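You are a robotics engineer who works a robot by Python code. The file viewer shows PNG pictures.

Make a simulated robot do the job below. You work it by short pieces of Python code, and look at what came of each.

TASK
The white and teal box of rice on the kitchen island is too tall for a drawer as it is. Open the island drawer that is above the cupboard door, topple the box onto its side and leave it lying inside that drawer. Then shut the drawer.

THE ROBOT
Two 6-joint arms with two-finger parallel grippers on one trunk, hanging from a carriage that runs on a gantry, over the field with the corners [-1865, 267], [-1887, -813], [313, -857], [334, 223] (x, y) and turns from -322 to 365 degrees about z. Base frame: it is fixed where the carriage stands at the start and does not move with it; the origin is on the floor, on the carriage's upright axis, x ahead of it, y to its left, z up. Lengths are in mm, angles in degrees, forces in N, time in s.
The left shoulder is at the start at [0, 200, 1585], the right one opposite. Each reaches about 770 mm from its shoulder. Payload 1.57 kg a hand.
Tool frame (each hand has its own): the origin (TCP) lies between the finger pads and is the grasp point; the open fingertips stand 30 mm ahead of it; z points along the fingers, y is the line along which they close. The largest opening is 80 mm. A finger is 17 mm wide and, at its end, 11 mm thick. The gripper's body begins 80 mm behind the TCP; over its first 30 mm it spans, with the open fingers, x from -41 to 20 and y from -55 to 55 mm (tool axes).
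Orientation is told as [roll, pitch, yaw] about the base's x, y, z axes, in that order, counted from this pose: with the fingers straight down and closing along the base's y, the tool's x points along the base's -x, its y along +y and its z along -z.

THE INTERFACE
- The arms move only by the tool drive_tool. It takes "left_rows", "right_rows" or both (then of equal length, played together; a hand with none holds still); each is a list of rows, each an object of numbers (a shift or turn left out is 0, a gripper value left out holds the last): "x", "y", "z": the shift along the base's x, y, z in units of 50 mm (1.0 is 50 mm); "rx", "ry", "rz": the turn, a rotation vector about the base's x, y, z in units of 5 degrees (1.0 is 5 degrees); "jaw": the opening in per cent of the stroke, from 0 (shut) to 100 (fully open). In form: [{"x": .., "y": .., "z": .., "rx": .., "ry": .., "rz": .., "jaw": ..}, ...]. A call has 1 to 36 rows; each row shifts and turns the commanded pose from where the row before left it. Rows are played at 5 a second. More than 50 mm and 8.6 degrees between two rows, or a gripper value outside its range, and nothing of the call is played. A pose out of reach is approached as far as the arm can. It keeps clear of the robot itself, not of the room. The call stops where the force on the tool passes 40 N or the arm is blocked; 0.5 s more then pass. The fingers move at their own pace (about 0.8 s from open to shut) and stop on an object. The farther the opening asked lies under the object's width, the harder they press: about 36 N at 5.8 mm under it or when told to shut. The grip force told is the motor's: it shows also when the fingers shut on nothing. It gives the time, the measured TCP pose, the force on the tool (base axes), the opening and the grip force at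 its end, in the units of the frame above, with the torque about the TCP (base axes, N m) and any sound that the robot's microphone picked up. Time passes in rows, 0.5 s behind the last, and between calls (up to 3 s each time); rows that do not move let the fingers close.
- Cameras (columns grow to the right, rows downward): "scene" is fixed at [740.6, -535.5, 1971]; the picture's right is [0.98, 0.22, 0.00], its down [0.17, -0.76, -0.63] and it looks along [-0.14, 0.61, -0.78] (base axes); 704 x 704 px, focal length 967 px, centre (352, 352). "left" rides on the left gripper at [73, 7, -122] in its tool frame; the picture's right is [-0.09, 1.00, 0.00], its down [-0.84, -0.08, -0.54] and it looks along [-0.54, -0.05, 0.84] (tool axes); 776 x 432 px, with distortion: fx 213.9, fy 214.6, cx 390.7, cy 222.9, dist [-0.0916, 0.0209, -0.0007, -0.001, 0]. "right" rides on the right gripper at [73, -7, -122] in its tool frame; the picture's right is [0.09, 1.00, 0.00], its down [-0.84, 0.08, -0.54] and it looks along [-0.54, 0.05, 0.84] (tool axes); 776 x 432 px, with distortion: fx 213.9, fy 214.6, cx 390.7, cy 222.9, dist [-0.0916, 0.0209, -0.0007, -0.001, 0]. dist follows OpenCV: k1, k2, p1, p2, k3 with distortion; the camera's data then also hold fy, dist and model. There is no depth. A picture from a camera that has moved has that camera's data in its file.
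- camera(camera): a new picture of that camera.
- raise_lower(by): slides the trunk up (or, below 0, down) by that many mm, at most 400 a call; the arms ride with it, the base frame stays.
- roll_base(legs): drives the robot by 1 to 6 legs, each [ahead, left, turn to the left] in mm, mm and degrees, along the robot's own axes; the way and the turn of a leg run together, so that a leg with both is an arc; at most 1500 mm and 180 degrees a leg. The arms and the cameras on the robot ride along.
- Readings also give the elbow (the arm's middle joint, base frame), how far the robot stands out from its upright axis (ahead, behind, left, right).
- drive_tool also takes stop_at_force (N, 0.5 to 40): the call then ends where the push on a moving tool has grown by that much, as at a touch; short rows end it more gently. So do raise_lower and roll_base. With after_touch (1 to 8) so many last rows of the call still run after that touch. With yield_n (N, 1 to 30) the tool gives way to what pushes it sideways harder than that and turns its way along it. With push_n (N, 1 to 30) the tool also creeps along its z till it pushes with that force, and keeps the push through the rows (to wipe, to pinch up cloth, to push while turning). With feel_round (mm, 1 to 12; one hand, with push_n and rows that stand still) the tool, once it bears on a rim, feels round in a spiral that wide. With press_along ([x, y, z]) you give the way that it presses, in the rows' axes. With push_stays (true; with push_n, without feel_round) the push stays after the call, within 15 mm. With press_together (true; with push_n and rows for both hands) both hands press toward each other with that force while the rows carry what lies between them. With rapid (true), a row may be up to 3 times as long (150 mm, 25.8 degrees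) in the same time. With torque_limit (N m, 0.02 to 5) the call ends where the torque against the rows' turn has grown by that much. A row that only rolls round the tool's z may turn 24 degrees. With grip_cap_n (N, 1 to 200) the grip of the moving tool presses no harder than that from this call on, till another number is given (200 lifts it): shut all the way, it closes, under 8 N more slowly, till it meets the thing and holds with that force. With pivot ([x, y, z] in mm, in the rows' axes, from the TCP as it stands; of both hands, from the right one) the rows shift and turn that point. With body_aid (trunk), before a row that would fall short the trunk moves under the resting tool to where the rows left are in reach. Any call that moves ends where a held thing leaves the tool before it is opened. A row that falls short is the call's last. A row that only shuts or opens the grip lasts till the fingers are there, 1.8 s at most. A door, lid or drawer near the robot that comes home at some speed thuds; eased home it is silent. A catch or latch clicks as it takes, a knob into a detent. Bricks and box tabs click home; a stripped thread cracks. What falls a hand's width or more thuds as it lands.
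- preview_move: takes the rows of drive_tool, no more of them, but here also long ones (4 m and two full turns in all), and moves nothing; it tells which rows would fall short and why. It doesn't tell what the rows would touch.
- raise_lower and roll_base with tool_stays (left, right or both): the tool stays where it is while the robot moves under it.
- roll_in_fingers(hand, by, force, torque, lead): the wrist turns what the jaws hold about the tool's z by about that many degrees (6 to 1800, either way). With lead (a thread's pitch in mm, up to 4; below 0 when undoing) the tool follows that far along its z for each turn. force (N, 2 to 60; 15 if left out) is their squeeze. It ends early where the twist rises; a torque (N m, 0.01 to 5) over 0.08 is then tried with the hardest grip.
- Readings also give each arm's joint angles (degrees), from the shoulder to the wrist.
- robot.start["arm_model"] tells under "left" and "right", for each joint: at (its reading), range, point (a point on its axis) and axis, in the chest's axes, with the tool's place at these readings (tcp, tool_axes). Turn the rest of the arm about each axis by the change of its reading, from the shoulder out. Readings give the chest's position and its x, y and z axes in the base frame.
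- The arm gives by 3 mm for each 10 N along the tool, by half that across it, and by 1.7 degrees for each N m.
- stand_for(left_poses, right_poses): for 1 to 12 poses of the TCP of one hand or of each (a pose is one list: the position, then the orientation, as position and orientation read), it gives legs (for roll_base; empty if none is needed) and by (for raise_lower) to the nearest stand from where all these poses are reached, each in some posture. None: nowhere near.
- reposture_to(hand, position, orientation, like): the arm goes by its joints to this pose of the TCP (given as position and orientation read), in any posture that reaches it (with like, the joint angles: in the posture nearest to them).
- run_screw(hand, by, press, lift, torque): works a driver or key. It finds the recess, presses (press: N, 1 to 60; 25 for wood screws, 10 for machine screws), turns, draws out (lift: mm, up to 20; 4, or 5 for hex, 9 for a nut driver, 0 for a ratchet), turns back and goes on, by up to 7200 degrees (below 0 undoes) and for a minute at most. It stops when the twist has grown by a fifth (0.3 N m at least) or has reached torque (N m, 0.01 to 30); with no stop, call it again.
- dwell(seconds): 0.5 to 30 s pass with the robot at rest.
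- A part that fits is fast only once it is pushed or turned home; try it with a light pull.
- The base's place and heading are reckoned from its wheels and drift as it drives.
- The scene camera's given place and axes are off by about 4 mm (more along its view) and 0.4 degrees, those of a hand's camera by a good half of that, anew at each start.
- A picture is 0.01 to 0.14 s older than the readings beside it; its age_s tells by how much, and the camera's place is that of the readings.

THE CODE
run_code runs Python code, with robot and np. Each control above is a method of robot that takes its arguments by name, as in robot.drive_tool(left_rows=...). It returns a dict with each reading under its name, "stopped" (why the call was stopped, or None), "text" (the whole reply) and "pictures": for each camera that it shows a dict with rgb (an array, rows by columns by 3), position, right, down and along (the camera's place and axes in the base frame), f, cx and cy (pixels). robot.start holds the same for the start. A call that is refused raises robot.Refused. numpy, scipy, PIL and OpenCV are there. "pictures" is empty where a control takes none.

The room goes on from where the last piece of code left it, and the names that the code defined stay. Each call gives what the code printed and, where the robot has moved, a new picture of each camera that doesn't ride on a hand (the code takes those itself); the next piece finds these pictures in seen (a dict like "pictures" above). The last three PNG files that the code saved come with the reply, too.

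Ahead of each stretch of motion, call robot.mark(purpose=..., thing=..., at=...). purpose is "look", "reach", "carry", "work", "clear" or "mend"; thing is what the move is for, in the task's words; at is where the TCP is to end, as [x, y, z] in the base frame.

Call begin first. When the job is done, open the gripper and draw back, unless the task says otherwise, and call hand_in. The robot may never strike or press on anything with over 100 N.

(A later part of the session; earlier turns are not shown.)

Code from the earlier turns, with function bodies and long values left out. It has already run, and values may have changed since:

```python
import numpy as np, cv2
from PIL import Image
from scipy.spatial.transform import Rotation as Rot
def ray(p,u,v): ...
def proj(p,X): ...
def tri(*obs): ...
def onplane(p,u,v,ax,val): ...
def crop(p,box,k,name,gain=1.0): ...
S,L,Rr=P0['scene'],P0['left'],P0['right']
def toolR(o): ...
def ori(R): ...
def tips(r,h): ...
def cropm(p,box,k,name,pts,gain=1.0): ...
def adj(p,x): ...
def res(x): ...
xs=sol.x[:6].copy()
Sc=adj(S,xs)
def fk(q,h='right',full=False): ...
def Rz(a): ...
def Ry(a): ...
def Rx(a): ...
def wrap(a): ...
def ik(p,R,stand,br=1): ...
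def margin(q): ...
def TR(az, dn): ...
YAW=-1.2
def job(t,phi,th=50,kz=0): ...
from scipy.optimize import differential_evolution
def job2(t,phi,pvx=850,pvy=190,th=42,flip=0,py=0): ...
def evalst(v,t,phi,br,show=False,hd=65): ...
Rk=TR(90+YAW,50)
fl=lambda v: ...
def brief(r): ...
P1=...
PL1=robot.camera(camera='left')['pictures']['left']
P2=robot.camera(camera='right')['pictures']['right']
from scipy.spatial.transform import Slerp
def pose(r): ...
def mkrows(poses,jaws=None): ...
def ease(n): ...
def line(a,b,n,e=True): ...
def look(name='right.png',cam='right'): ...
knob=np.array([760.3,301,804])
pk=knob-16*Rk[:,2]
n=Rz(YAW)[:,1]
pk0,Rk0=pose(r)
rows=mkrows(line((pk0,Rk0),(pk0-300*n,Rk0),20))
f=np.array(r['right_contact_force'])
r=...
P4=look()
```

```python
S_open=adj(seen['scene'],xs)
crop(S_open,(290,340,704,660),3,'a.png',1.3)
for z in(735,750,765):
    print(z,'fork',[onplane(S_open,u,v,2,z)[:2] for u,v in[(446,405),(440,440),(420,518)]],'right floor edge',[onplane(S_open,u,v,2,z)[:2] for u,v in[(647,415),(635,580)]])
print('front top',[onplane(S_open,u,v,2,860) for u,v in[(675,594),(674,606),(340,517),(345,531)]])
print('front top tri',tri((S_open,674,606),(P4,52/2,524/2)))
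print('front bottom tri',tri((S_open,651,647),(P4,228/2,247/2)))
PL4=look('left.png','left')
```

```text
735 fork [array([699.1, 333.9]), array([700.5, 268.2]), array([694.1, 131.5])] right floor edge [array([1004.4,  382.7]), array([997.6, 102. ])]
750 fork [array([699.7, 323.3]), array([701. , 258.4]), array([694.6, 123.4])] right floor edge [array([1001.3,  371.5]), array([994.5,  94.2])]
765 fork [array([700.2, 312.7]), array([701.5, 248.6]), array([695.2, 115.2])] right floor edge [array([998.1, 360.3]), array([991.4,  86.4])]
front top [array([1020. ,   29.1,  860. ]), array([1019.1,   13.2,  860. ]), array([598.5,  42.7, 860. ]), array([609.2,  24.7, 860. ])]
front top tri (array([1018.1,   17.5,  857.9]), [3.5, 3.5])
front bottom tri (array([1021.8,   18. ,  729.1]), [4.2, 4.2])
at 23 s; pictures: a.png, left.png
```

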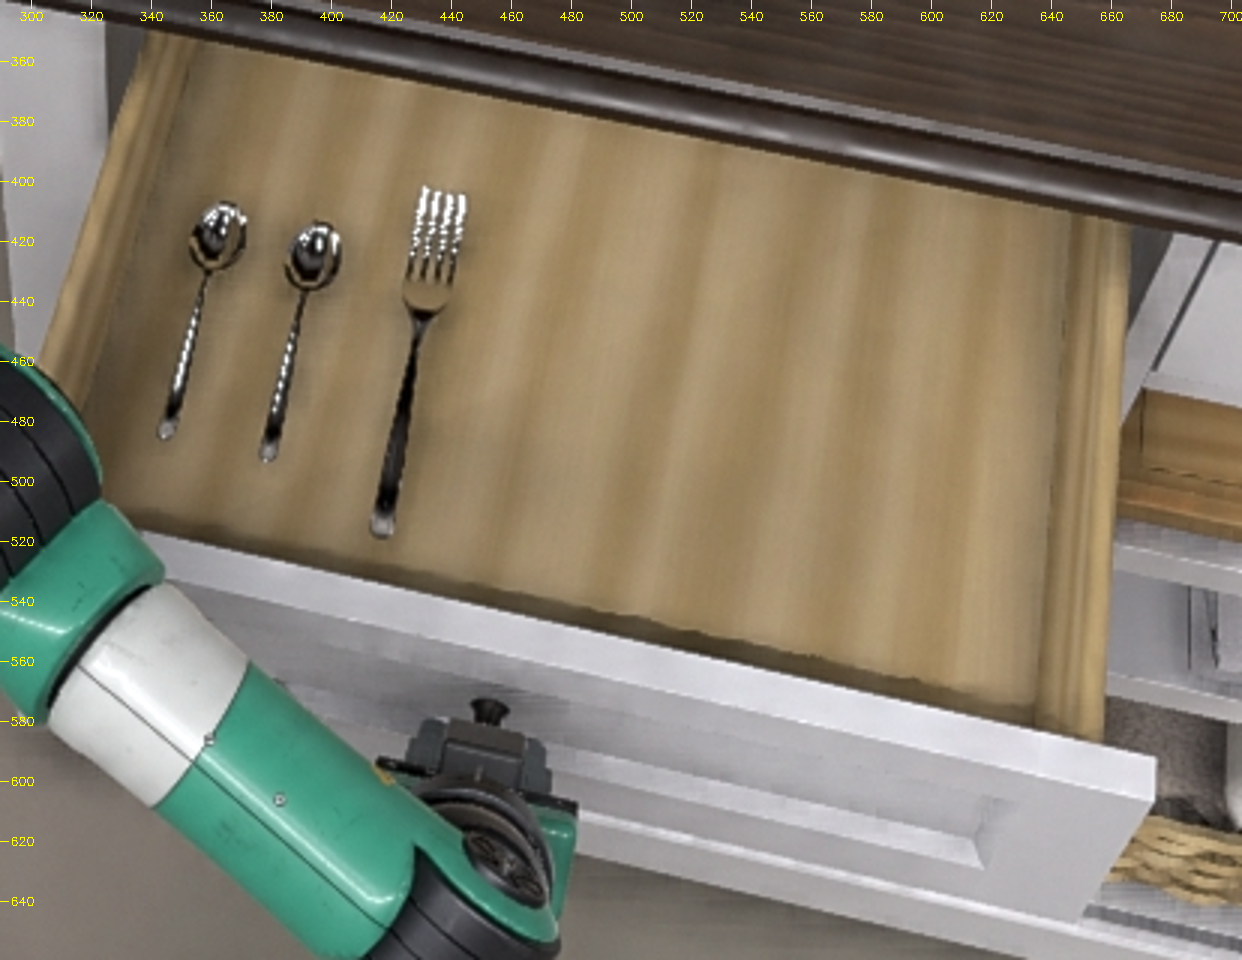

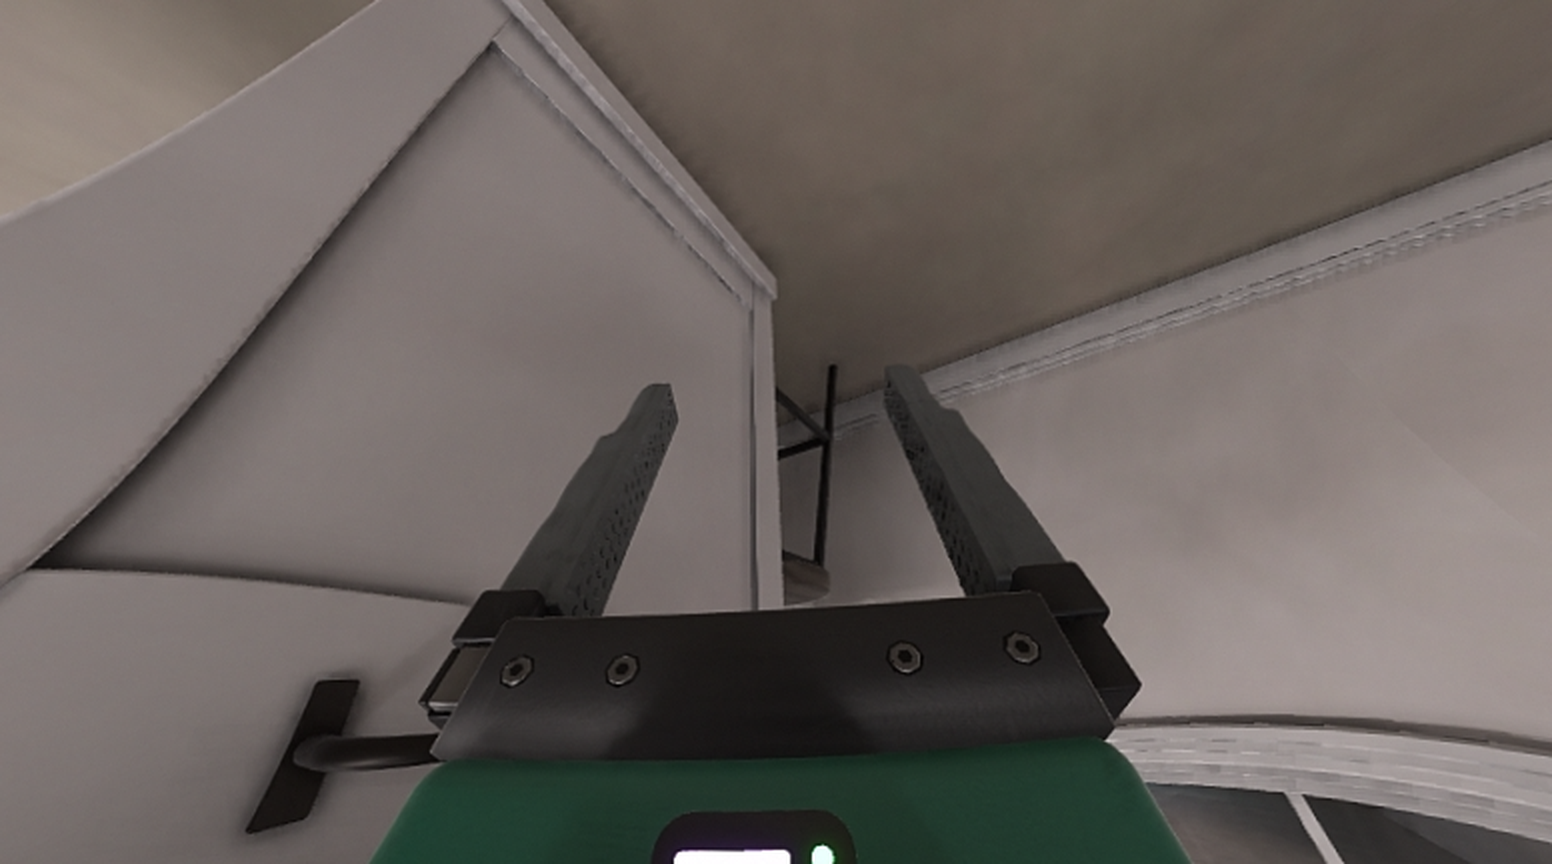

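```python
pk1,Rk1=pose(r)
def job3(phi,pvx=935,pvy=205,th=42,phi2=68):
    Rg=TR(73.5,phi);g=np.array([801,420,1045.])
    G=[(g-70*Rg[:,2],Rg),(g,Rg),(g+[0,-20,30],Rg)]
    Rp=TR(90,phi);pv=np.array([pvx,pvy,745.]);Y=Rz(YAW)
    G.append((pv+[-40,0,325],Y@Rp))
    Pp=[(pv+[-40,0,200],Y@Rp)]
    for a in(0,20,th):
        Q=Y@Ry(-a);Pp.append((pv+Q@[21,0,150],Q@Rp))
    Pp.append((pv+Y@[-185,0,62],Y@Ry(-th)@TR(90,phi2)))
    Pp.append((np.array([750,80,905.]),Rk))
    Pp+=[(pk1+[0,-20,60],Rk),(pk1,Rk),((pk0+pk1)/2,Rk),(pk0,Rk)]
    return G,Pp
def ev3(v,J,show=False,hd=68):
    x,y,zg,zp=v;m=99
    for PP,z in zip(J,(zg,zp)):
        for p,R in PP:
            q=ik(p,R,(x,y,hd,z),1)
            if q is None:
                w=p-225*R[:,2]-(np.array([x,y,z])+Rz(hd)@[0,-199.6,0]);m=min(m,-20-(np.linalg.norm(w)-542)/3)
                if show:print(p.round(),None)
                continue
            m=min(m,margin(q))
            if show:print(p.round(),q.round(),round(margin(q),1),(Rz(hd)@fk(q,full=True)[2][3]+[x,y,z]).round())
    return -m
for phi in(45,50,55):
    J=job3(phi);J=(J[0],J[1][:5])
    o=differential_evolution(ev3,[(100,330),(-200,220),(1200,1630),(1150,1600)],args=(J,),seed=1,maxiter=60,popsize=10,polish=False)
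    print(phi,o.x.round(),-o.fun);ev3(o.x,job3(phi),True)
```

```text
45 [ 330.   81. 1593. 1345.] 11.808929860120088
[ 787.  373. 1094.] [  25.    9.    0.   78. -152.   50.  139.] 11.8 [ 572.   60. 1299.]
[ 801.  420. 1045.] [  21.   24.    0.   42. -141.   30.  126.] 11.8 [ 620.  120. 1331.]
[ 801.  400. 1075.] [  23.   16.    0.   63. -150.   42.  135.] 14.4 [ 597.   89. 1312.]
[ 895.  205. 1070.] [  62.   27.    0.   43. -132.   71.   81.] 13.1 [ 683.   24. 1340.]
[895. 205. 945.] [  62.   22.    0.   83. -135.   96.  106.] 19.4 [ 657.   21. 1076.]
[956. 205. 895.] [  63.   38.    0.   42. -134.   79.   87.] 11.8 [ 728.   25. 1128.]
[903. 206. 893.] [  61.   12.    0.   83. -136.   74.   85.] 27.9 [ 610.   18. 1056.]
[850. 207. 871.] [  57.   -7.    0.   92. -129.   50.   62.] 35.1 [ 513.    6. 1040.]
[750. 209. 807.] [ 16. -19.   0.  96. 152.  36. 152.] 11.9 [ 473.  -47. 1048.]
[750.  80. 905.] [  85.   -5.    0.  112. -138.  113.   89.] 1.9 [ 523.    4. 1040.]
[753. -30. 875.] [ 106.    5.    0.   94. -144.  119.   66.] -4.3 [ 562.  -30. 1046.]
[753. -10. 815.] [ 102.    4.    0.   80. -146.  106.   60.] 4.6 [ 560.  -24. 1045.]
[756. 140. 815.] [  71.   -5.    0.   90. -140.   87.   86.] 24.0 [ 522.    6. 1040.]
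[759. 289. 815.] [  38.    3.    0.   82. -143.   66.  111.] 21.0 [ 556.   30. 1044.]
50 [ 330.  179. 1586. 1359.] 10.460119080755945
[ 788.  377. 1099.] [  38.   -0.    0.   96. -151.   67.  132.] 12.8 [ 542.  120. 1283.]
[ 801.  420. 1045.] [  32.    8.    0.   72. -149.   51.  129.] 14.5 [ 577.  149. 1291.]
[ 801.  400. 1075.] [  35.    4.    0.   84. -151.   60.  131.] 13.1 [ 563.  135. 1286.]
[ 895.  205. 1070.] [  75.   25.    0.   53. -140.   84.   78.] 23.1 [ 671.   86. 1325.]
[895. 205. 945.] [  75.   22.    0.   83. -139.  105.   95.] 10.5 [ 658.   88. 1091.]
[956. 205. 895.] [  74.   39.    0.   40. -140.   85.   80.] 10.5 [ 729.   83. 1144.]
[903. 206. 893.] [  75.   11.    0.   83. -138.   82.   75.] 26.3 [ 606.   92. 1069.]
[850. 207. 871.] [  78.   -8.    0.   93. -126.   63.   48.] 28.6 [ 505.  106. 1055.]
[750. 209. 807.] [  54.  -28.    0.   97. -153.   27.   77.] 10.5 [ 407.   77. 1076.]
[750.  80. 905.] [ 104.    3.    0.   99. -142.  122.   70.] -6.7 [ 556.   75. 1059.]
[753. -30. 875.] [ 118.   19.    0.   70. -151.  118.   49.] -10.9 [ 599.    5. 1084.]
[753. -10. 815.] [ 116.   20.    0.   54. -153.  103.   43.] -8.8 [ 605.    5. 1085.]
[756. 140. 815.] [  93.    0.    0.   81. -143.   98.   66.] 14.3 [ 547.   90. 1057.]
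[759. 289. 815.] [  59.   -3.    0.   85. -140.   77.   93.] 24.5 [ 532.  107. 1055.]
55 [ 330.  197. 1622. 1371.] 9.852965348530375
[ 790.  382. 1102.] [  38.    1.    0.   89. -154.   66.  131.] 9.9 [ 549.  141. 1319.]
[ 801.  420. 1045.] [  33.   11.    0.   62. -151.   48.  127.] 12.8 [ 588.  173. 1330.]
[ 801.  400. 1075.] [  36.    6.    0.   76. -153.   58.  129.] 10.9 [ 570.  156. 1324.]
[ 895.  205. 1070.] [  75.   28.    0.   40. -144.   76.   73.] 10.1 [ 687.  101. 1371.]
[895. 205. 945.] [  75.   22.    0.   82. -144.  105.   94.] 9.9 [ 658.  105. 1103.]
[956. 205. 895.] [  74.   39.    0.   40. -145.   84.   80.] 9.9 [ 730.   99. 1157.]
[903. 206. 893.] [  76.   11.    0.   84. -143.   82.   76.] 21.5 [ 603.  110. 1080.]
[850. 207. 871.] [  79.   -9.    0.   93. -130.   60.   49.] 27.7 [ 499.  125. 1067.]
[750. 209. 807.] [  65.  -27.    0.   94. -139.   30.   56.] 24.7 [ 407.  116. 1086.]
[750.  80. 905.] [ 107.    5.    0.   94. -144.  121.   65.] -5.7 [ 562.   84. 1073.]
[753. -30. 875.] [ 120.   23.    0.   61. -153.  114.   44.] -12.6 [ 607.    6. 1105.]
[753. -10. 815.] [ 118.   26.    0.   40. -155.   97.   38.] -10.6 [ 6.190e+02 -1.000e+00  1.113e+03]
[756. 140. 815.] [  96.    3.    0.   75. -145.   97.   61.] 10.9 [ 557.  100. 1070.]
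[759. 289. 815.] [  63.   -3.    0.   81. -139.   77.   87.] 24.9 [ 533.  124. 1067.]
at 23 s; pictures: none, as the robot has not moved
```

```python
def job4(phi,pvx=935,pvy=205,th=42,phi2=66):
    G,Pp=job3(phi,pvx,pvy,th,phi2);Pp=Pp[:5]
    Rs=TR(65,40)
    Pp+=[(np.array([770,90,910.]),TR(55,50))]+[(np.array(c)-30*Rs[:,2],Rs) for c in([820,-5,880.],[825,0,795.],[828,170,795.],[831,325,795.])]
    return G,Pp
def ev4(v,J,show=False,hd=68):
    x,y,zg,zp=v;m=99
    for PP,z in zip(J,(zg,zp)):
        for p,R in PP:
            q=ik(p,R,(x,y,hd,z),1);w=p-225*R[:,2]-(np.array([x,y,z])+Rz(hd)@[0,-199.6,0])
            if q is None:
                m=min(m,-20-(np.linalg.norm(w)-542)/3)
                if show:print(p.round(),None)
                continue
            m=min(m,margin(q),(np.hypot(*w[:2])-70)/3)
            if show:print(p.round(),q.round(),round(margin(q),1),(Rz(hd)@fk(q,full=True)[2][3]+[x,y,z]).round(),round(np.hypot(*w[:2])))
    return -m
np.set_printoptions(suppress=True,linewidth=150)
for phi in(50,55):
    J=job4(phi)
    o=differential_evolution(ev4,[(100,325),(-200,220),(1200,1630),(1150,1600)],args=(J,),seed=1,maxiter=60,popsize=10,polish=False)
    print(phi,o.x.round(),-o.fun);ev4(o.x,J,True)
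print();ev4((312,150,1530,1320),job4(52),True)
```

```text
50 [ 309.   57. 1570. 1328.] 4.904783797148639
[ 788.  377. 1099.] [  23.   18.    0.   76. -159.   58.  146.] 4.9 [ 581.   70. 1292.] 360
[ 801.  420. 1045.] [  20.   33.    0.   35. -151.   35.  136.] 5.1 [ 623.  127. 1335.] 400
[ 801.  400. 1075.] [  22.   24.    0.   59. -157.   49.  143.] 6.9 [ 602.   95. 1308.] 385
[ 895.  205. 1070.] [  57.   31.    0.   46. -139.   72.   91.] 16.4 [ 674.   18. 1327.] 406
[895. 205. 945.] [  57.   28.    0.   80. -141.   96.  111.] 18.8 [ 663.   15. 1076.] 406
[956. 205. 895.] [  58.   45.    0.   35. -139.   76.   92.] 5.1 [ 730.   22. 1139.] 465
[903. 206. 893.] [  55.   17.    0.   83. -144.   74.   95.] 19.6 [ 610.    9. 1048.] 357
[850. 207. 871.] [  49.   -3.    0.   95. -144.   47.   80.] 19.6 [ 509.  -12. 1024.] 252
[750. 209. 807.] [ 18. -15.   0.  97. 159.  38. 143.] 5.0 [ 463.  -54. 1027.] 181
[770.  90. 910.] [  71.  -13.    0.  125. -147.   88.  128.] 17.1 [ 457.  -15. 1025.] 193
[810. -26. 899.] [ 102.    4.    0.   97. -129.  104.   93.] 5.0 [ 541.  -49. 1029.] 294
[815. -21. 814.] [ 101.    7.    0.   74. -131.   90.   78.] 6.3 [ 552.  -55. 1031.] 295
[818. 149. 814.] [  66.   -2.    0.   84. -131.   64.  102.] 33.1 [ 517.  -17. 1024.] 252
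[821. 304. 814.] [  35.    9.    0.   71. -142.   41.  128.] 22.1 [ 559.   25. 1033.] 304
55 [ 308.   75. 1584. 1343.] 2.132898024179923
[ 790.  382. 1102.] [  23.   19.    0.   74. -162.   63.  147.] 2.1 [ 585.   91. 1308.] 365
[ 801.  420. 1045.] [  21.   34.    0.   32. -155.   37.  138.] 2.4 [ 627.  147. 1353.] 401
[ 801.  400. 1075.] [  23.   25.    0.   57. -160.   52.  144.] 3.9 [ 604.  113. 1324.] 387
[ 895.  205. 1070.] [  57.   31.    0.   45. -144.   72.   92.] 15.0 [ 676.   35. 1343.] 406
[895. 205. 945.] [  57.   28.    0.   79. -146.   97.  110.] 17.5 [ 662.   32. 1091.] 406
[956. 205. 895.] [  59.   46.    0.   32. -144.   75.   92.] 2.4 [ 732.   40. 1158.] 466
[903. 206. 893.] [  55.   16.    0.   83. -149.   74.   96.] 14.7 [ 606.   26. 1061.] 353
[850. 207. 871.] [  49.   -5.    0.   95. -150.   45.   84.] 13.5 [ 502.    4. 1039.] 244
[750. 209. 807.] [ 22. -17.   0.  94. 162.  32. 139.] 2.2 [ 455.  -38. 1043.] 168
[770.  90. 910.] [  77.  -13.    0.  122. -145.   88.  122.] 19.2 [ 456.    6. 1041.] 196
[810. -26. 899.] [ 105.    7.    0.   91. -129.  104.   88.] 2.2 [ 547.  -40. 1046.] 305
[815. -21. 814.] [ 103.   10.    0.   65. -131.   88.   72.] 3.5 [ 564.  -50. 1051.] 306
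[818. 149. 814.] [  70.   -1.    0.   79. -129.   65.   96.] 35.1 [ 522.   -0. 1040.] 252
[821. 304. 814.] [  38.    8.    0.   68. -137.   40.  120.] 26.8 [ 558.   38. 1048.] 295

[ 789.  379. 1100.] [  34.    7.    0.  101. -156.   79.  142.] 7.5 [ 556.  115. 1234.] 305
[ 801.  420. 1045.] [  29.   13.    0.   80. -157.   62.  140.] 7.3 [ 577.  139. 1243.] 339
[ 801.  400. 1075.] [  32.   11.    0.   90. -157.   71.  141.] 7.4 [ 570.  128. 1239.] 327
[ 895.  205. 1070.] [  69.   25.    0.   68. -142.   92.   92.] 22.0 [ 656.   72. 1270.] 395
[895. 205. 945.] [  69.   26.    0.   86. -140.  107.  104.] 7.5 [ 662.   72. 1064.] 395
[956. 205. 895.] [  69.   40.    0.   48. -142.   89.   89.] 18.3 [ 719.   71. 1111.] 456
[903. 206. 893.] [  69.   14.    0.   90. -142.   85.   86.] 22.1 [ 604.   73. 1035.] 343
[850. 207. 871.] [  69.   -7.    0.  102. -136.   62.   65.] 28.3 [ 492.   75. 1015.] 232
[750. 209. 807.] [  46.  -26.    0.  106. -166.   34.   95.] -1.8 [ 401.   37. 1033.] 122
[770.  90. 910.] [  97.   -8.    0.  123. -139.  105.  111.] 10.4 [ 487.   81. 1015.] 216
[810. -26. 899.] [ 115.   16.    0.   84. -130.  113.   83.] -7.9 [ 575.   -9. 1038.] 352
[815. -21. 814.] [ 114.   19.    0.   58. -134.   97.   67.] -6.8 [ 588.  -18. 1045.] 352
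[818. 149. 814.] [  86.   -0.    0.   84. -130.   81.   90.] 20.7 [ 527.   65. 1017.] 262
[821. 304. 814.] [  52.   -0.    0.   84. -135.   55.  114.] 28.5 [ 527.   84. 1017.] 262
at 23 s; pictures: none, as the robot has not moved
```

```python
def totool(p,u,v,tp,tR,y0=0):
    o,d=ray(p,u,v);o=tR.T@(o-tp);d=tR.T@d;return (o+d*(y0-o[1])/d[1]).round()
tp=np.array([187.3,521.7,999.4]);tR=toolR([-.1,-28.6,60.5])
print('cam',[totool(P1,u/2,v/2,tp,tR,7) for u,v in[(1441,405),(1497,408),(1483,436),(1432,428),(1494,437)]])
print('box on back',[totool(P1,u/2,v/2,tp,tR,0) for u,v in[(1250,460),(1279,482),(1310,505),(1335,510)]],'tip',totool(P1,1195/2,364/2,tp,tR,-45))
tp=np.array(robot.start['right_position']);tR=toolR(robot.start['right_orientation'])
print('cam scene',[totool(Sc,u,v,tp,tR,-7) for u,v in[(13,358),(27,370),(20,342),(40,345),(27,354)]])
crop(S,(0,290,160,490),6,'a.png',1.7)
def job5(phi,pvx=935,pvy=218,th=41,phi2=60):
    G,Pp=job3(phi,pvx,pvy,th,phi2);Pp=Pp[:5]
    Rs=TR(65,40)
    Pp+=[(np.array([790,110,910.]),TR(55,45))]+[(np.array(c)-30*Rs[:,2],Rs) for c in([865,-5,880.],[870,0,795.],[873,170,795.],[876,325,795.])]
    return G,Pp
for v,hd in[((305,140,1520,1305),64),((310,150,1520,1310),63)]:
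    print(v,hd);ev4(v,job5(50),True,hd)
```

```text
cam [array([  86.,    7., -113.]), array([  98.,    7., -131.]), array([  77.,    7., -147.]), array([  68.,    7., -128.]), array([  79.,    7., -150.])]
box on back [array([-41.,   0., -80.]), array([ -39.,    0., -115.]), array([ -37.,    0., -148.]), array([ -27.,    0., -161.])] tip [ -1. -45.  35.]
cam scene [array([ 101.,   -7., -120.]), array([  90.,   -7., -101.]), array([  83.,   -7., -153.]), array([  60.,   -7., -154.]), array([  81.,   -7., -133.])]
(305, 140, 1520, 1305) 64
[ 788.  377. 1099.] [  29.   11.    0.   98. -156.   76.  143.] 8.2 [ 556.  103. 1228.] 322
[ 801.  420. 1045.] [  24.   17.    0.   75. -156.   60.  140.] 8.4 [ 578.  130. 1241.] 358
[ 801.  400. 1075.] [  27.   15.    0.   86. -156.   69.  141.] 8.1 [ 571.  118. 1235.] 346
[ 895.  218. 1070.] [  61.   28.    0.   64. -140.   89.   94.] 23.9 [ 656.   61. 1269.] 408
[895. 218. 945.] [  61.   30.    0.   83. -139.  105.  108.] 10.4 [ 662.   62. 1058.] 408
[956. 218. 895.] [  61.   44.    0.   43. -140.   86.   91.] 12.9 [ 720.   63. 1112.] 469
[903. 219. 893.] [  60.   17.    0.   88. -141.   83.   91.] 22.5 [ 606.   60. 1026.] 358
[852. 220. 872.] [  58.   -3.    0.  102. -139.   61.   73.] 25.4 [ 500.   54. 1001.] 253
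[750. 222. 807.] [  40.  -22.    0.  106. -160.   38.   93.] 4.4 [ 409.   19. 1012.] 148
[790. 110. 910.] [  83.   -6.    0.  121. -137.   97.  119.] 18.2 [ 484.   53. 1000.] 226
[855. -26. 899.] [ 102.   21.    0.   79. -129.  107.   89.] 4.8 [ 596.  -35. 1035.] 379
[860. -21. 814.] [ 101.   25.    0.   52. -132.   91.   72.] 5.9 [ 611.  -43. 1045.] 380
[863. 149. 814.] [  75.    9.    0.   76. -130.   76.   96.] 32.0 [ 563.   37. 1011.] 312
[866. 304. 814.] [  47.   11.    0.   73. -136.   55.  116.] 27.9 [ 573.   80. 1015.] 323
(310, 150, 1520, 1310) 63
[ 788.  377. 1099.] [  28.    9.    0.  100. -156.   77.  142.] 8.5 [ 555.  106. 1226.] 315
[ 801.  420. 1045.] [  24.   16.    0.   77. -155.   61.  140.] 8.5 [ 577.  132. 1238.] 351
[ 801.  400. 1075.] [  26.   13.    0.   88. -156.   70.  141.] 8.3 [ 570.  120. 1233.] 339
[ 895.  218. 1070.] [  61.   27.    0.   65. -140.   90.   94.] 23.9 [ 656.   65. 1266.] 404
[895. 218. 945.] [  61.   29.    0.   84. -138.  105.  107.] 10.2 [ 662.   65. 1060.] 404
[956. 218. 895.] [  61.   43.    0.   44. -140.   86.   90.] 13.7 [ 720.   66. 1113.] 465
[903. 219. 893.] [  60.   16.    0.   88. -141.   83.   89.] 22.9 [ 606.   65. 1029.] 354
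[852. 220. 872.] [  59.   -4.    0.  101. -137.   61.   71.] 26.6 [ 500.   60. 1005.] 249
[750. 222. 807.] [  41.  -23.    0.  105. -157.   37.   89.] 7.3 [ 407.   27. 1018.] 142
[790. 110. 910.] [  84.   -7.    0.  121. -136.   97.  117.] 17.9 [ 485.   61. 1005.] 225
[855. -26. 899.] [ 102.   22.    0.   77. -129.  107.   88.] 4.7 [ 599.  -32. 1041.] 381
[860. -21. 814.] [ 101.   26.    0.   49. -132.   90.   70.] 5.7 [ 616.  -42. 1053.] 382
[863. 149. 814.] [  75.    9.    0.   75. -130.   77.   94.] 31.6 [ 565.   42. 1016.] 310
[866. 304. 814.] [  47.   11.    0.   73. -135.   55.  114.] 28.7 [ 573.   84. 1018.] 318
at 23 s; pictures: a.png
```

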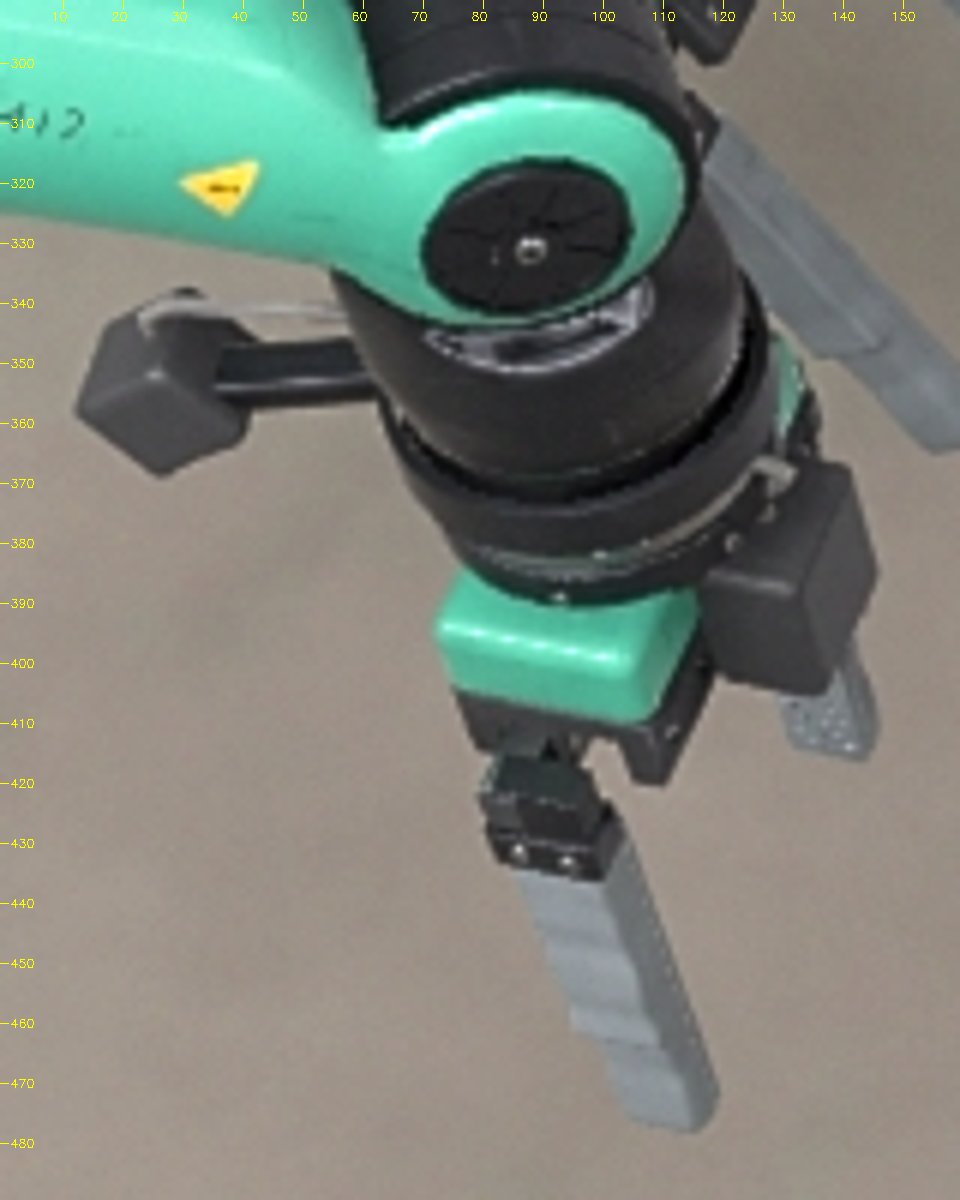

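```python
def bez(pts,Ra,Rb,n,e=True):
    from math import comb
    pts=np.array(pts,float);k=len(pts)-1;tt=np.linspace(0,1,400)
    C=sum(comb(k,i)*((1-tt)**(k-i)*tt**i)[:,None]*pts[i] for i in range(k+1))
    sl=np.r_[0,np.cumsum(np.linalg.norm(np.diff(C,axis=0),axis=1))];sl/=sl[-1]
    SL=Slerp([0,1],Rot.from_matrix([Ra,Rb]))
    return [(np.array([np.interp(s,sl,C[:,j]) for j in range(3)]),SL(min(1,s)).as_matrix()) for s in (ease(n) if e else np.linspace(0,1,n+1))]
p,R=pose(r);tgt=p-16*n+[0,0,16]
robot.mark(purpose='clear',thing='drawer knob',at=fl(tgt))
r=robot.drive_tool(right_rows=[{'jaw':62}]+mkrows(line((p,R),(tgt,R),3)));brief(r)
assert r['stopped'] is None and r['right_width']>42
Rg=TR(73.5,50);g=np.array([801,416,1045.]);pg=g-135*Rg[:,2]
robot.mark(purpose='reach',thing='white and teal box of rice',at=fl(g))
r=robot.raise_lower(by=165);brief(r)
assert r['stopped'] is None
P5=look('a.png')
p,R=pose(r)
path=bez([p,(p+pg)/2+[0,20,35],pg],R,Rg,14)
rows=mkrows(path,list(np.linspace(66,100,8))+[100]*6)
t=robot.preview_move(right_rows=rows)['text'];print(t)
if t.startswith('every row'):
    r=robot.drive_tool(right_rows=rows);brief(r)
    P6=look()
```

```text
stopped: None t 24.6
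  right_position [753.3, -24.8, 831.7]
  right_orientation [0.4, -39.9, 88.8]
  right_contact_force [0.1, -0.2, 0.4]
  right_wrist_torque [0.01, -0.01, -0.01]
  right_width 49.5
  right_grasp_force 0.1
  right_joint angles [90.6, 34.1, 0.0, 54.3, -144.2, 107.0, 66.1]
  right_elbow [549.4, -52.0, 1046.4]
  robot x, y, heading [198.7, 144.4, 60.8]
  chest position [203.8, 143.8, 1275.9]
stopped: None t 27.2
  right_position [751.7, -24.5, 995.7]
  right_orientation [0.4, -39.9, 88.8]
  right_contact_force [-0.4, 0.0, 0.1]
  right_wrist_torque [-0.04, -0.02, -0.01]
  right_width 49.5
  right_grasp_force 0.1
  right_joint angles [90.6, 34.0, 0.0, 54.5, -144.2, 107.2, 66.2]
  right_elbow [547.0, -55.8, 1206.4]
  robot x, y, heading [198.7, 144.4, 60.8]
  chest position [203.0, 143.9, 1440.4]
every row is in reach
stopped: None t 30.6
  right_position [775.0, 333.2, 1148.4]
  right_orientation [-0.4, -40.1, 73.5]
  right_contact_force [-0.1, -0.6, 0.2]
  right_wrist_torque [0.04, 0.02, 0.02]
  right_width 80.2
  right_grasp_force 0.0
  right_joint angles [38.1, 30.6, 0.0, 98.9, -149.8, 99.8, 142.4]
  right_elbow [547.1, 114.4, 1192.6]
  robot x, y, heading [198.7, 144.4, 60.8]
  chest position [202.9, 143.8, 1440.4]
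at 31 s; pictures: scene, a.png, right.png
```

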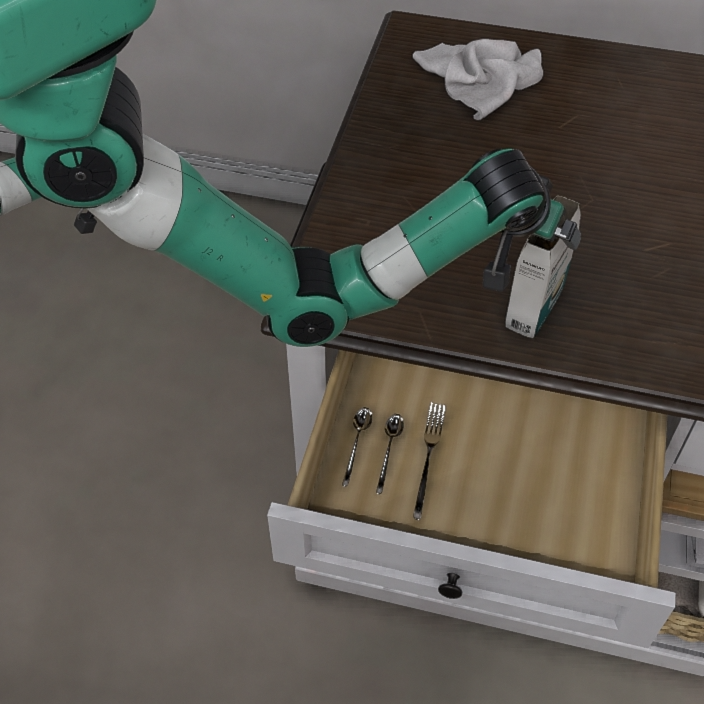

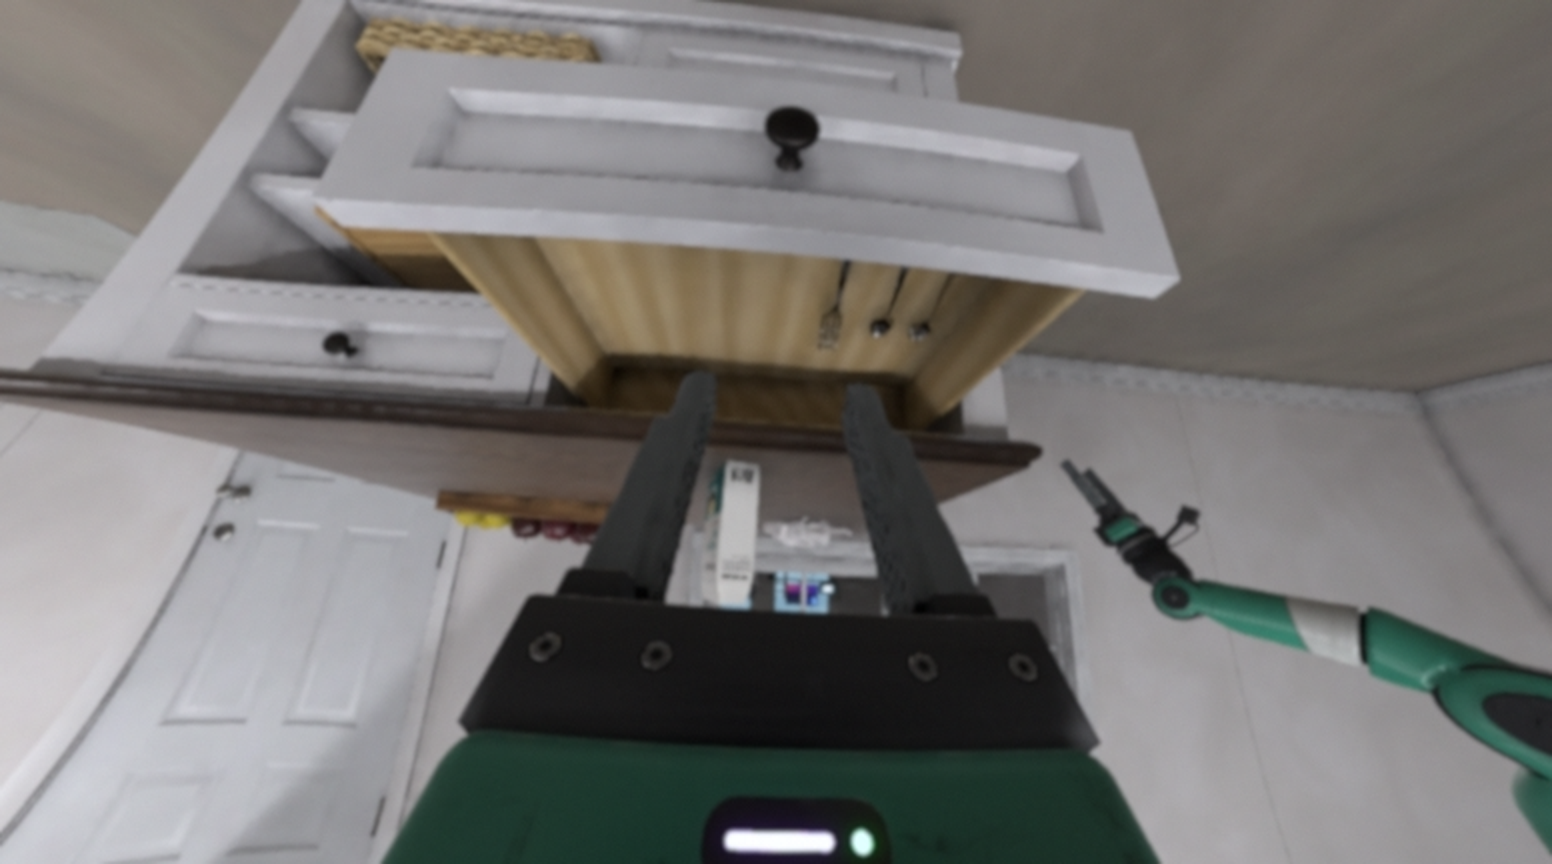

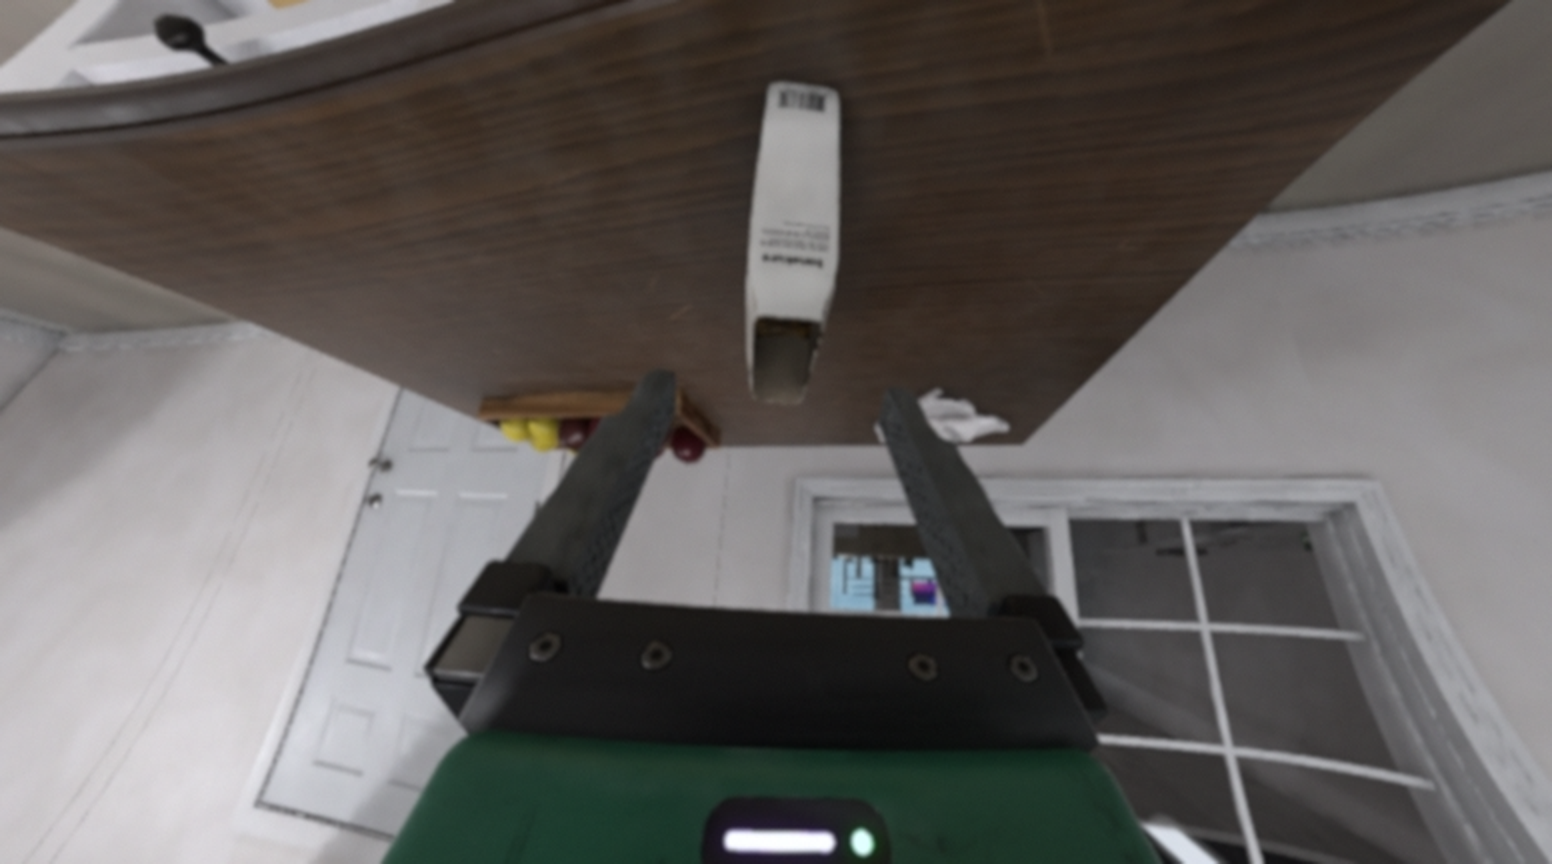

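```python
S6=adj(seen['scene'],xs)
crop(P6,(355,30,435,210),6,'a.png',1.3)
crop(P5,(290,120,490,310),6,'b.png',1.3)
crop(PL1,(0,220,170,370),6,'c.png',1.4)
print('spoon2',tri((S6,394,425),(P5,881/2,328/2)),'spoon1',tri((S6,362.5,418),(P5,920/2,331/2)),'fork neck',tri((S6,430.5,444),(P5,836/2,308/2)))
```

```text
spoon2 (array([631.3, 265.7, 757.6]), [1.9, 1.9]) spoon1 (array([581.8, 271.4, 752.7]), [2.0, 2.0]) fork neck (array([688.7, 250.1, 747.4]), [0.5, 0.5])
at 31 s; pictures: a.png, b.png, c.png
```

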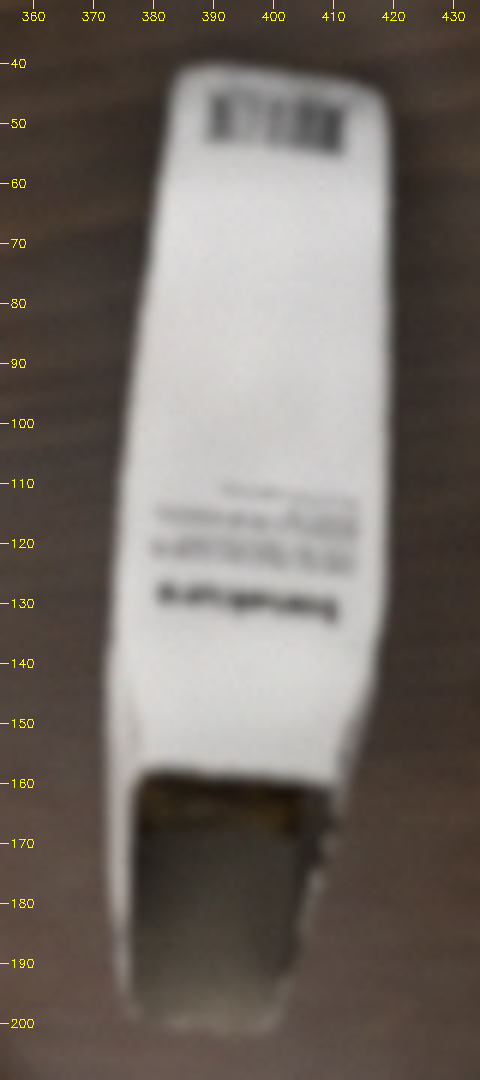

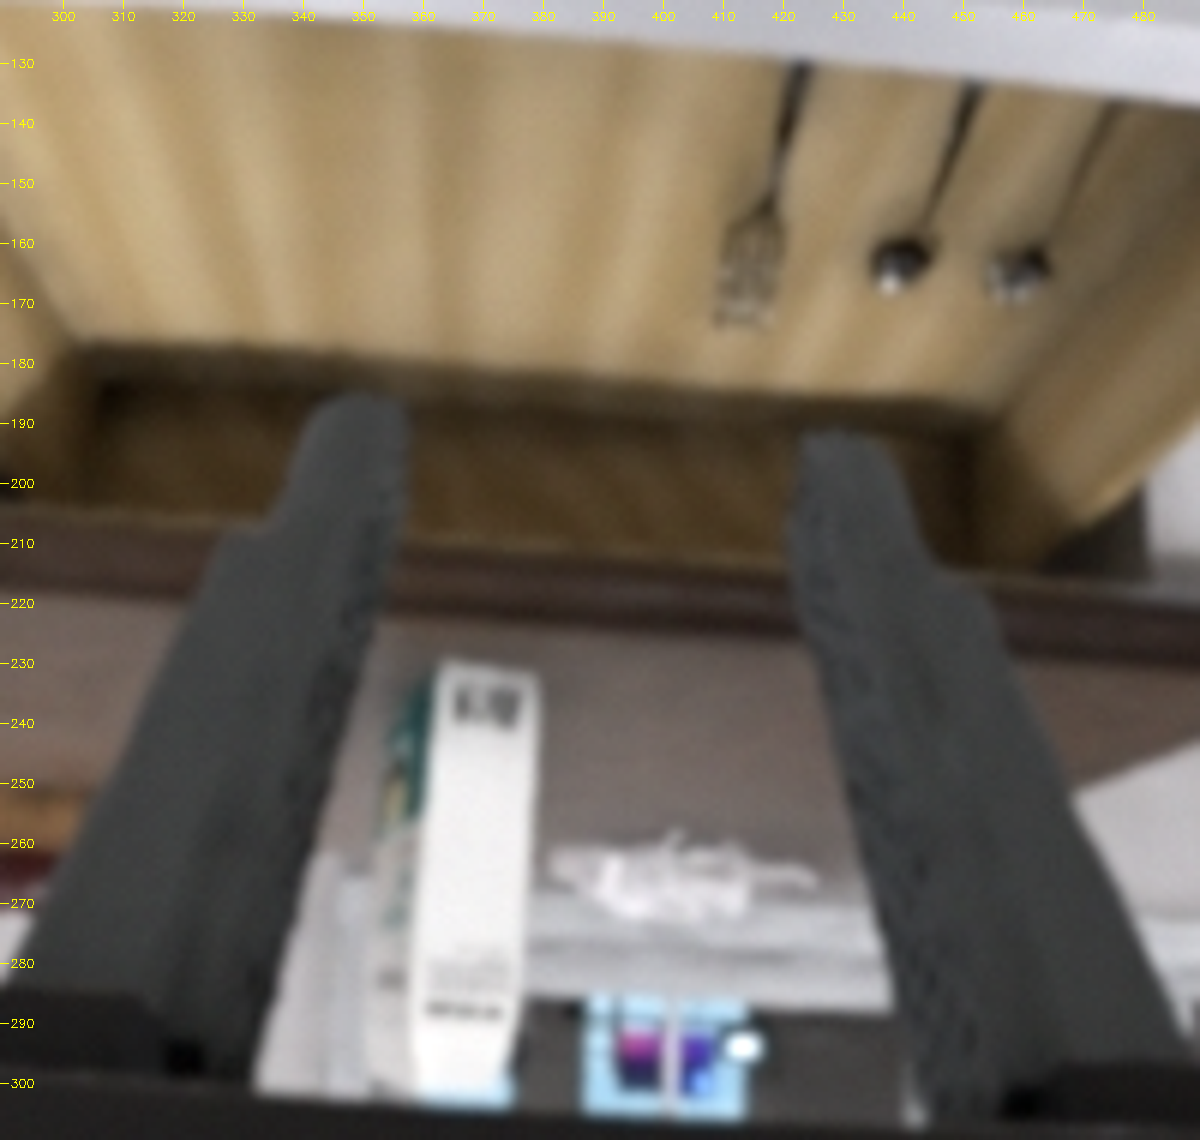

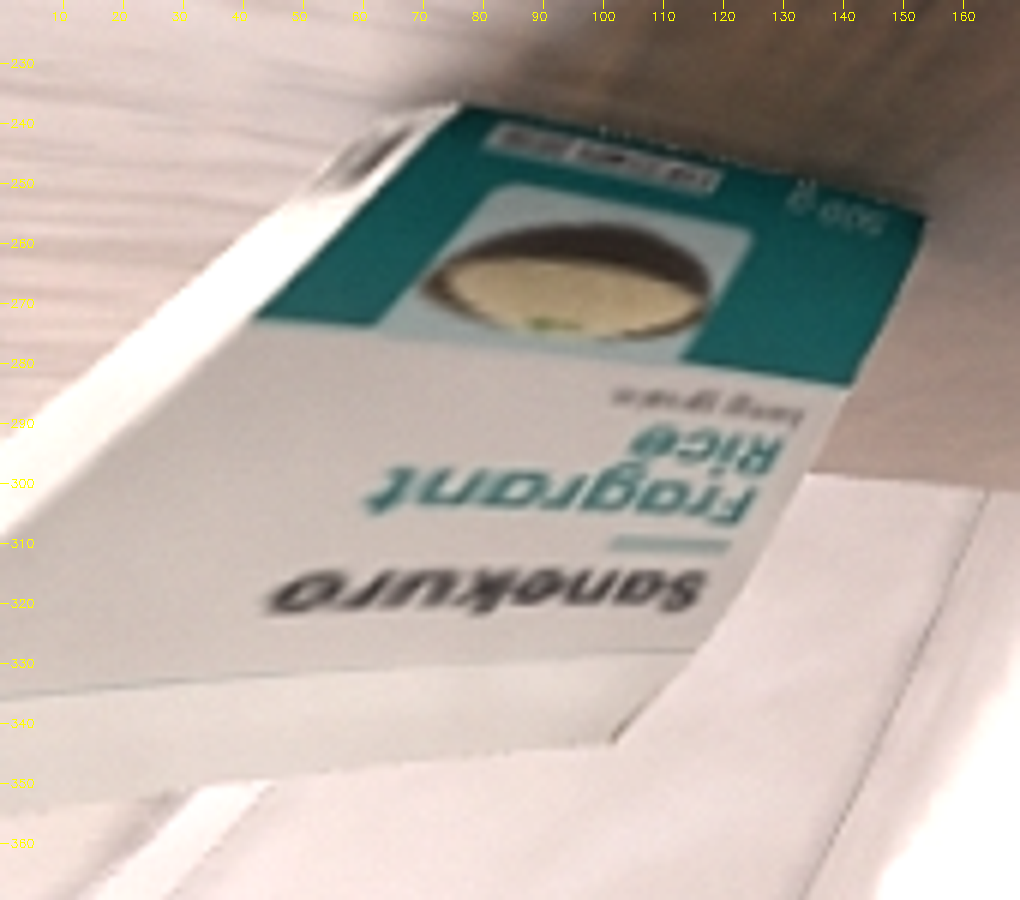

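```python
tx=tri((P5,367,288),(P6,396,130),(P1,372,143),(Sc,533,265));bc=tri((P5,370.5,237),(P6,400.5,49.5),(P2,360,271.5),(Sc,521,327),(P1,378.5,83))
print('text',tx,'barcode',bc)
print(tri((P5,367,288),(P6,396,130)),tri((P5,370.5,237),(P6,400.5,49.5),(P2,360,271.5)))
def onpl(p,u,v,pt,nn):
    o,d=ray(p,u,v);return (o+d*((pt-o)@nn)/(d@nn)).round(1)
e=Rz(73.5)[:,0];nb=Rz(-16.5)[:,0]
print('near face',[onpl(P6,u,v,tx[0],e) for u,v in[(377.5,157.5),(410.5,160),(373,130),(418.5,130)]],[onpl(P6,u,v,bc[0],e) for u,v in[(384,40),(418.5,44)]])
for z in(1066,1071,1076,1081):
    print(z,'P6',[onplane(P6,u,v,2,z)[:2] for u,v in[(410.5,160),(377.5,157.5),(377,200.5),(400,202)]],'\n   Sc',[onplane(Sc,u,v,2,z)[:2] for u,v in[(527,241.5),(550,250.5),(578.5,203),(556.5,194.5)]])
pt=bc[0]-21.5*nb
print('side',[onpl(PL1,u,v,pt,nb) for u,v in[(77,237),(154,255.5),(115,328),(102,343)]])
print('right wall floor',[onplane(P5,u/2,v/2,2,747) for u,v in[(535,240),(600,350),(612,366)]],'top inner',[onplane(P5,u/2,v/2,2,835) for u,v in[(445,237),(585,390)]])
```

```text
text (array([ 786.2,  366.2, 1043.2]), [1.0, 2.8, 2.6, 3.7]) barcode (array([787. , 367.9, 917.2]), [1.5, 2.7, 2.7, 5.7, 2.9])
(array([ 785.7,  370.6, 1042.8]), [0.3, 0.3]) (array([786.4, 371.3, 917.2]), [1.1, 1.0, 1.9])
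near face [array([ 799.6,  362.2, 1079.8]), array([ 770.3,  370.9, 1079.1]), array([ 806.3,  360.2, 1049.1]), array([ 763.7,  372.9, 1043.6])] [array([806.8, 362. , 907.5]), array([765.7, 374.2, 907.4])]
1066 P6 [array([773.3, 390.2]), array([806.4, 381.6]), array([838.5, 490.1]), array([804.2, 498.3])] 
   Sc [array([772.5, 379. ]), array([803.3, 369.2]), array([832.4, 466.5]), array([802. , 476.7])]
1071 P6 [array([772.2, 382.8]), array([803.9, 374.5]), array([834.7, 478.9]), array([801.8, 486.7])] 
   Sc [array([772.4, 373.9]), array([802.9, 364.2]), array([831.9, 460.9]), array([801.7, 471.1])]
1076 P6 [array([771. , 375.4]), array([801.4, 367.5]), array([831. , 467.6]), array([799.4, 475.1])] 
   Sc [array([772.2, 368.8]), array([802.6, 359.2]), array([831.5, 455.3]), array([801.4, 465.5])]
1081 P6 [array([769.8, 368.1]), array([799. , 360.5]), array([827.3, 456.3]), array([797.1, 463.5])] 
   Sc [array([772. , 363.7]), array([802.3, 354.2]), array([831. , 449.8]), array([801. , 459.9])]
side [array([764.7, 368.2, 900.5]), array([795. , 470.7, 900.7]), array([ 794.8,  470. , 1046.8]), array([ 793.5,  465.5, 1070.3])]
right wall floor [array([996.1, 174.1, 747. ]), array([1004.9,  388.8,  747. ]), array([1003. ,  437.4,  747. ])] top inner [array([990.3,  75.6, 835. ]), array([986.8, 330.6, 835. ])]
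at 31 s; pictures: none, as the robot has not moved
```

```python
g=np.array([800.4,416,1037.]);boxc=np.array([801.9,420.7,899.])
robot.mark(purpose='reach',thing='white and teal box of rice',at=fl(g))
rows=mkrows(line(pose(r),(g,Rg),9))+[{'jaw':0}]
t=robot.preview_move(right_rows=rows)['text'];print(t)
if t.startswith('every row'):
    r=robot.drive_tool(right_rows=rows,grip_cap_n=28);brief(r)
    P7=look()
```

```text
every row is in reach
stopped: None t 34.6
  right_position [801.9, 415.6, 1037.0]
  right_orientation [0.0, -39.9, 73.6]
  right_contact_force [-0.4, 2.6, 0.1]
  right_wrist_torque [-0.02, -0.02, 0.03]
  right_width 47.3
  right_grasp_force 25.8
  right_joint angles [29.7, 37.6, 0.0, 57.9, -151.7, 66.6, 132.7]
  right_elbow [557.8, 149.8, 1219.3]
  robot x, y, heading [198.7, 144.4, 60.8]
  chest position [203.0, 144.1, 1440.4]
at 35 s; pictures: scene, right.png
```

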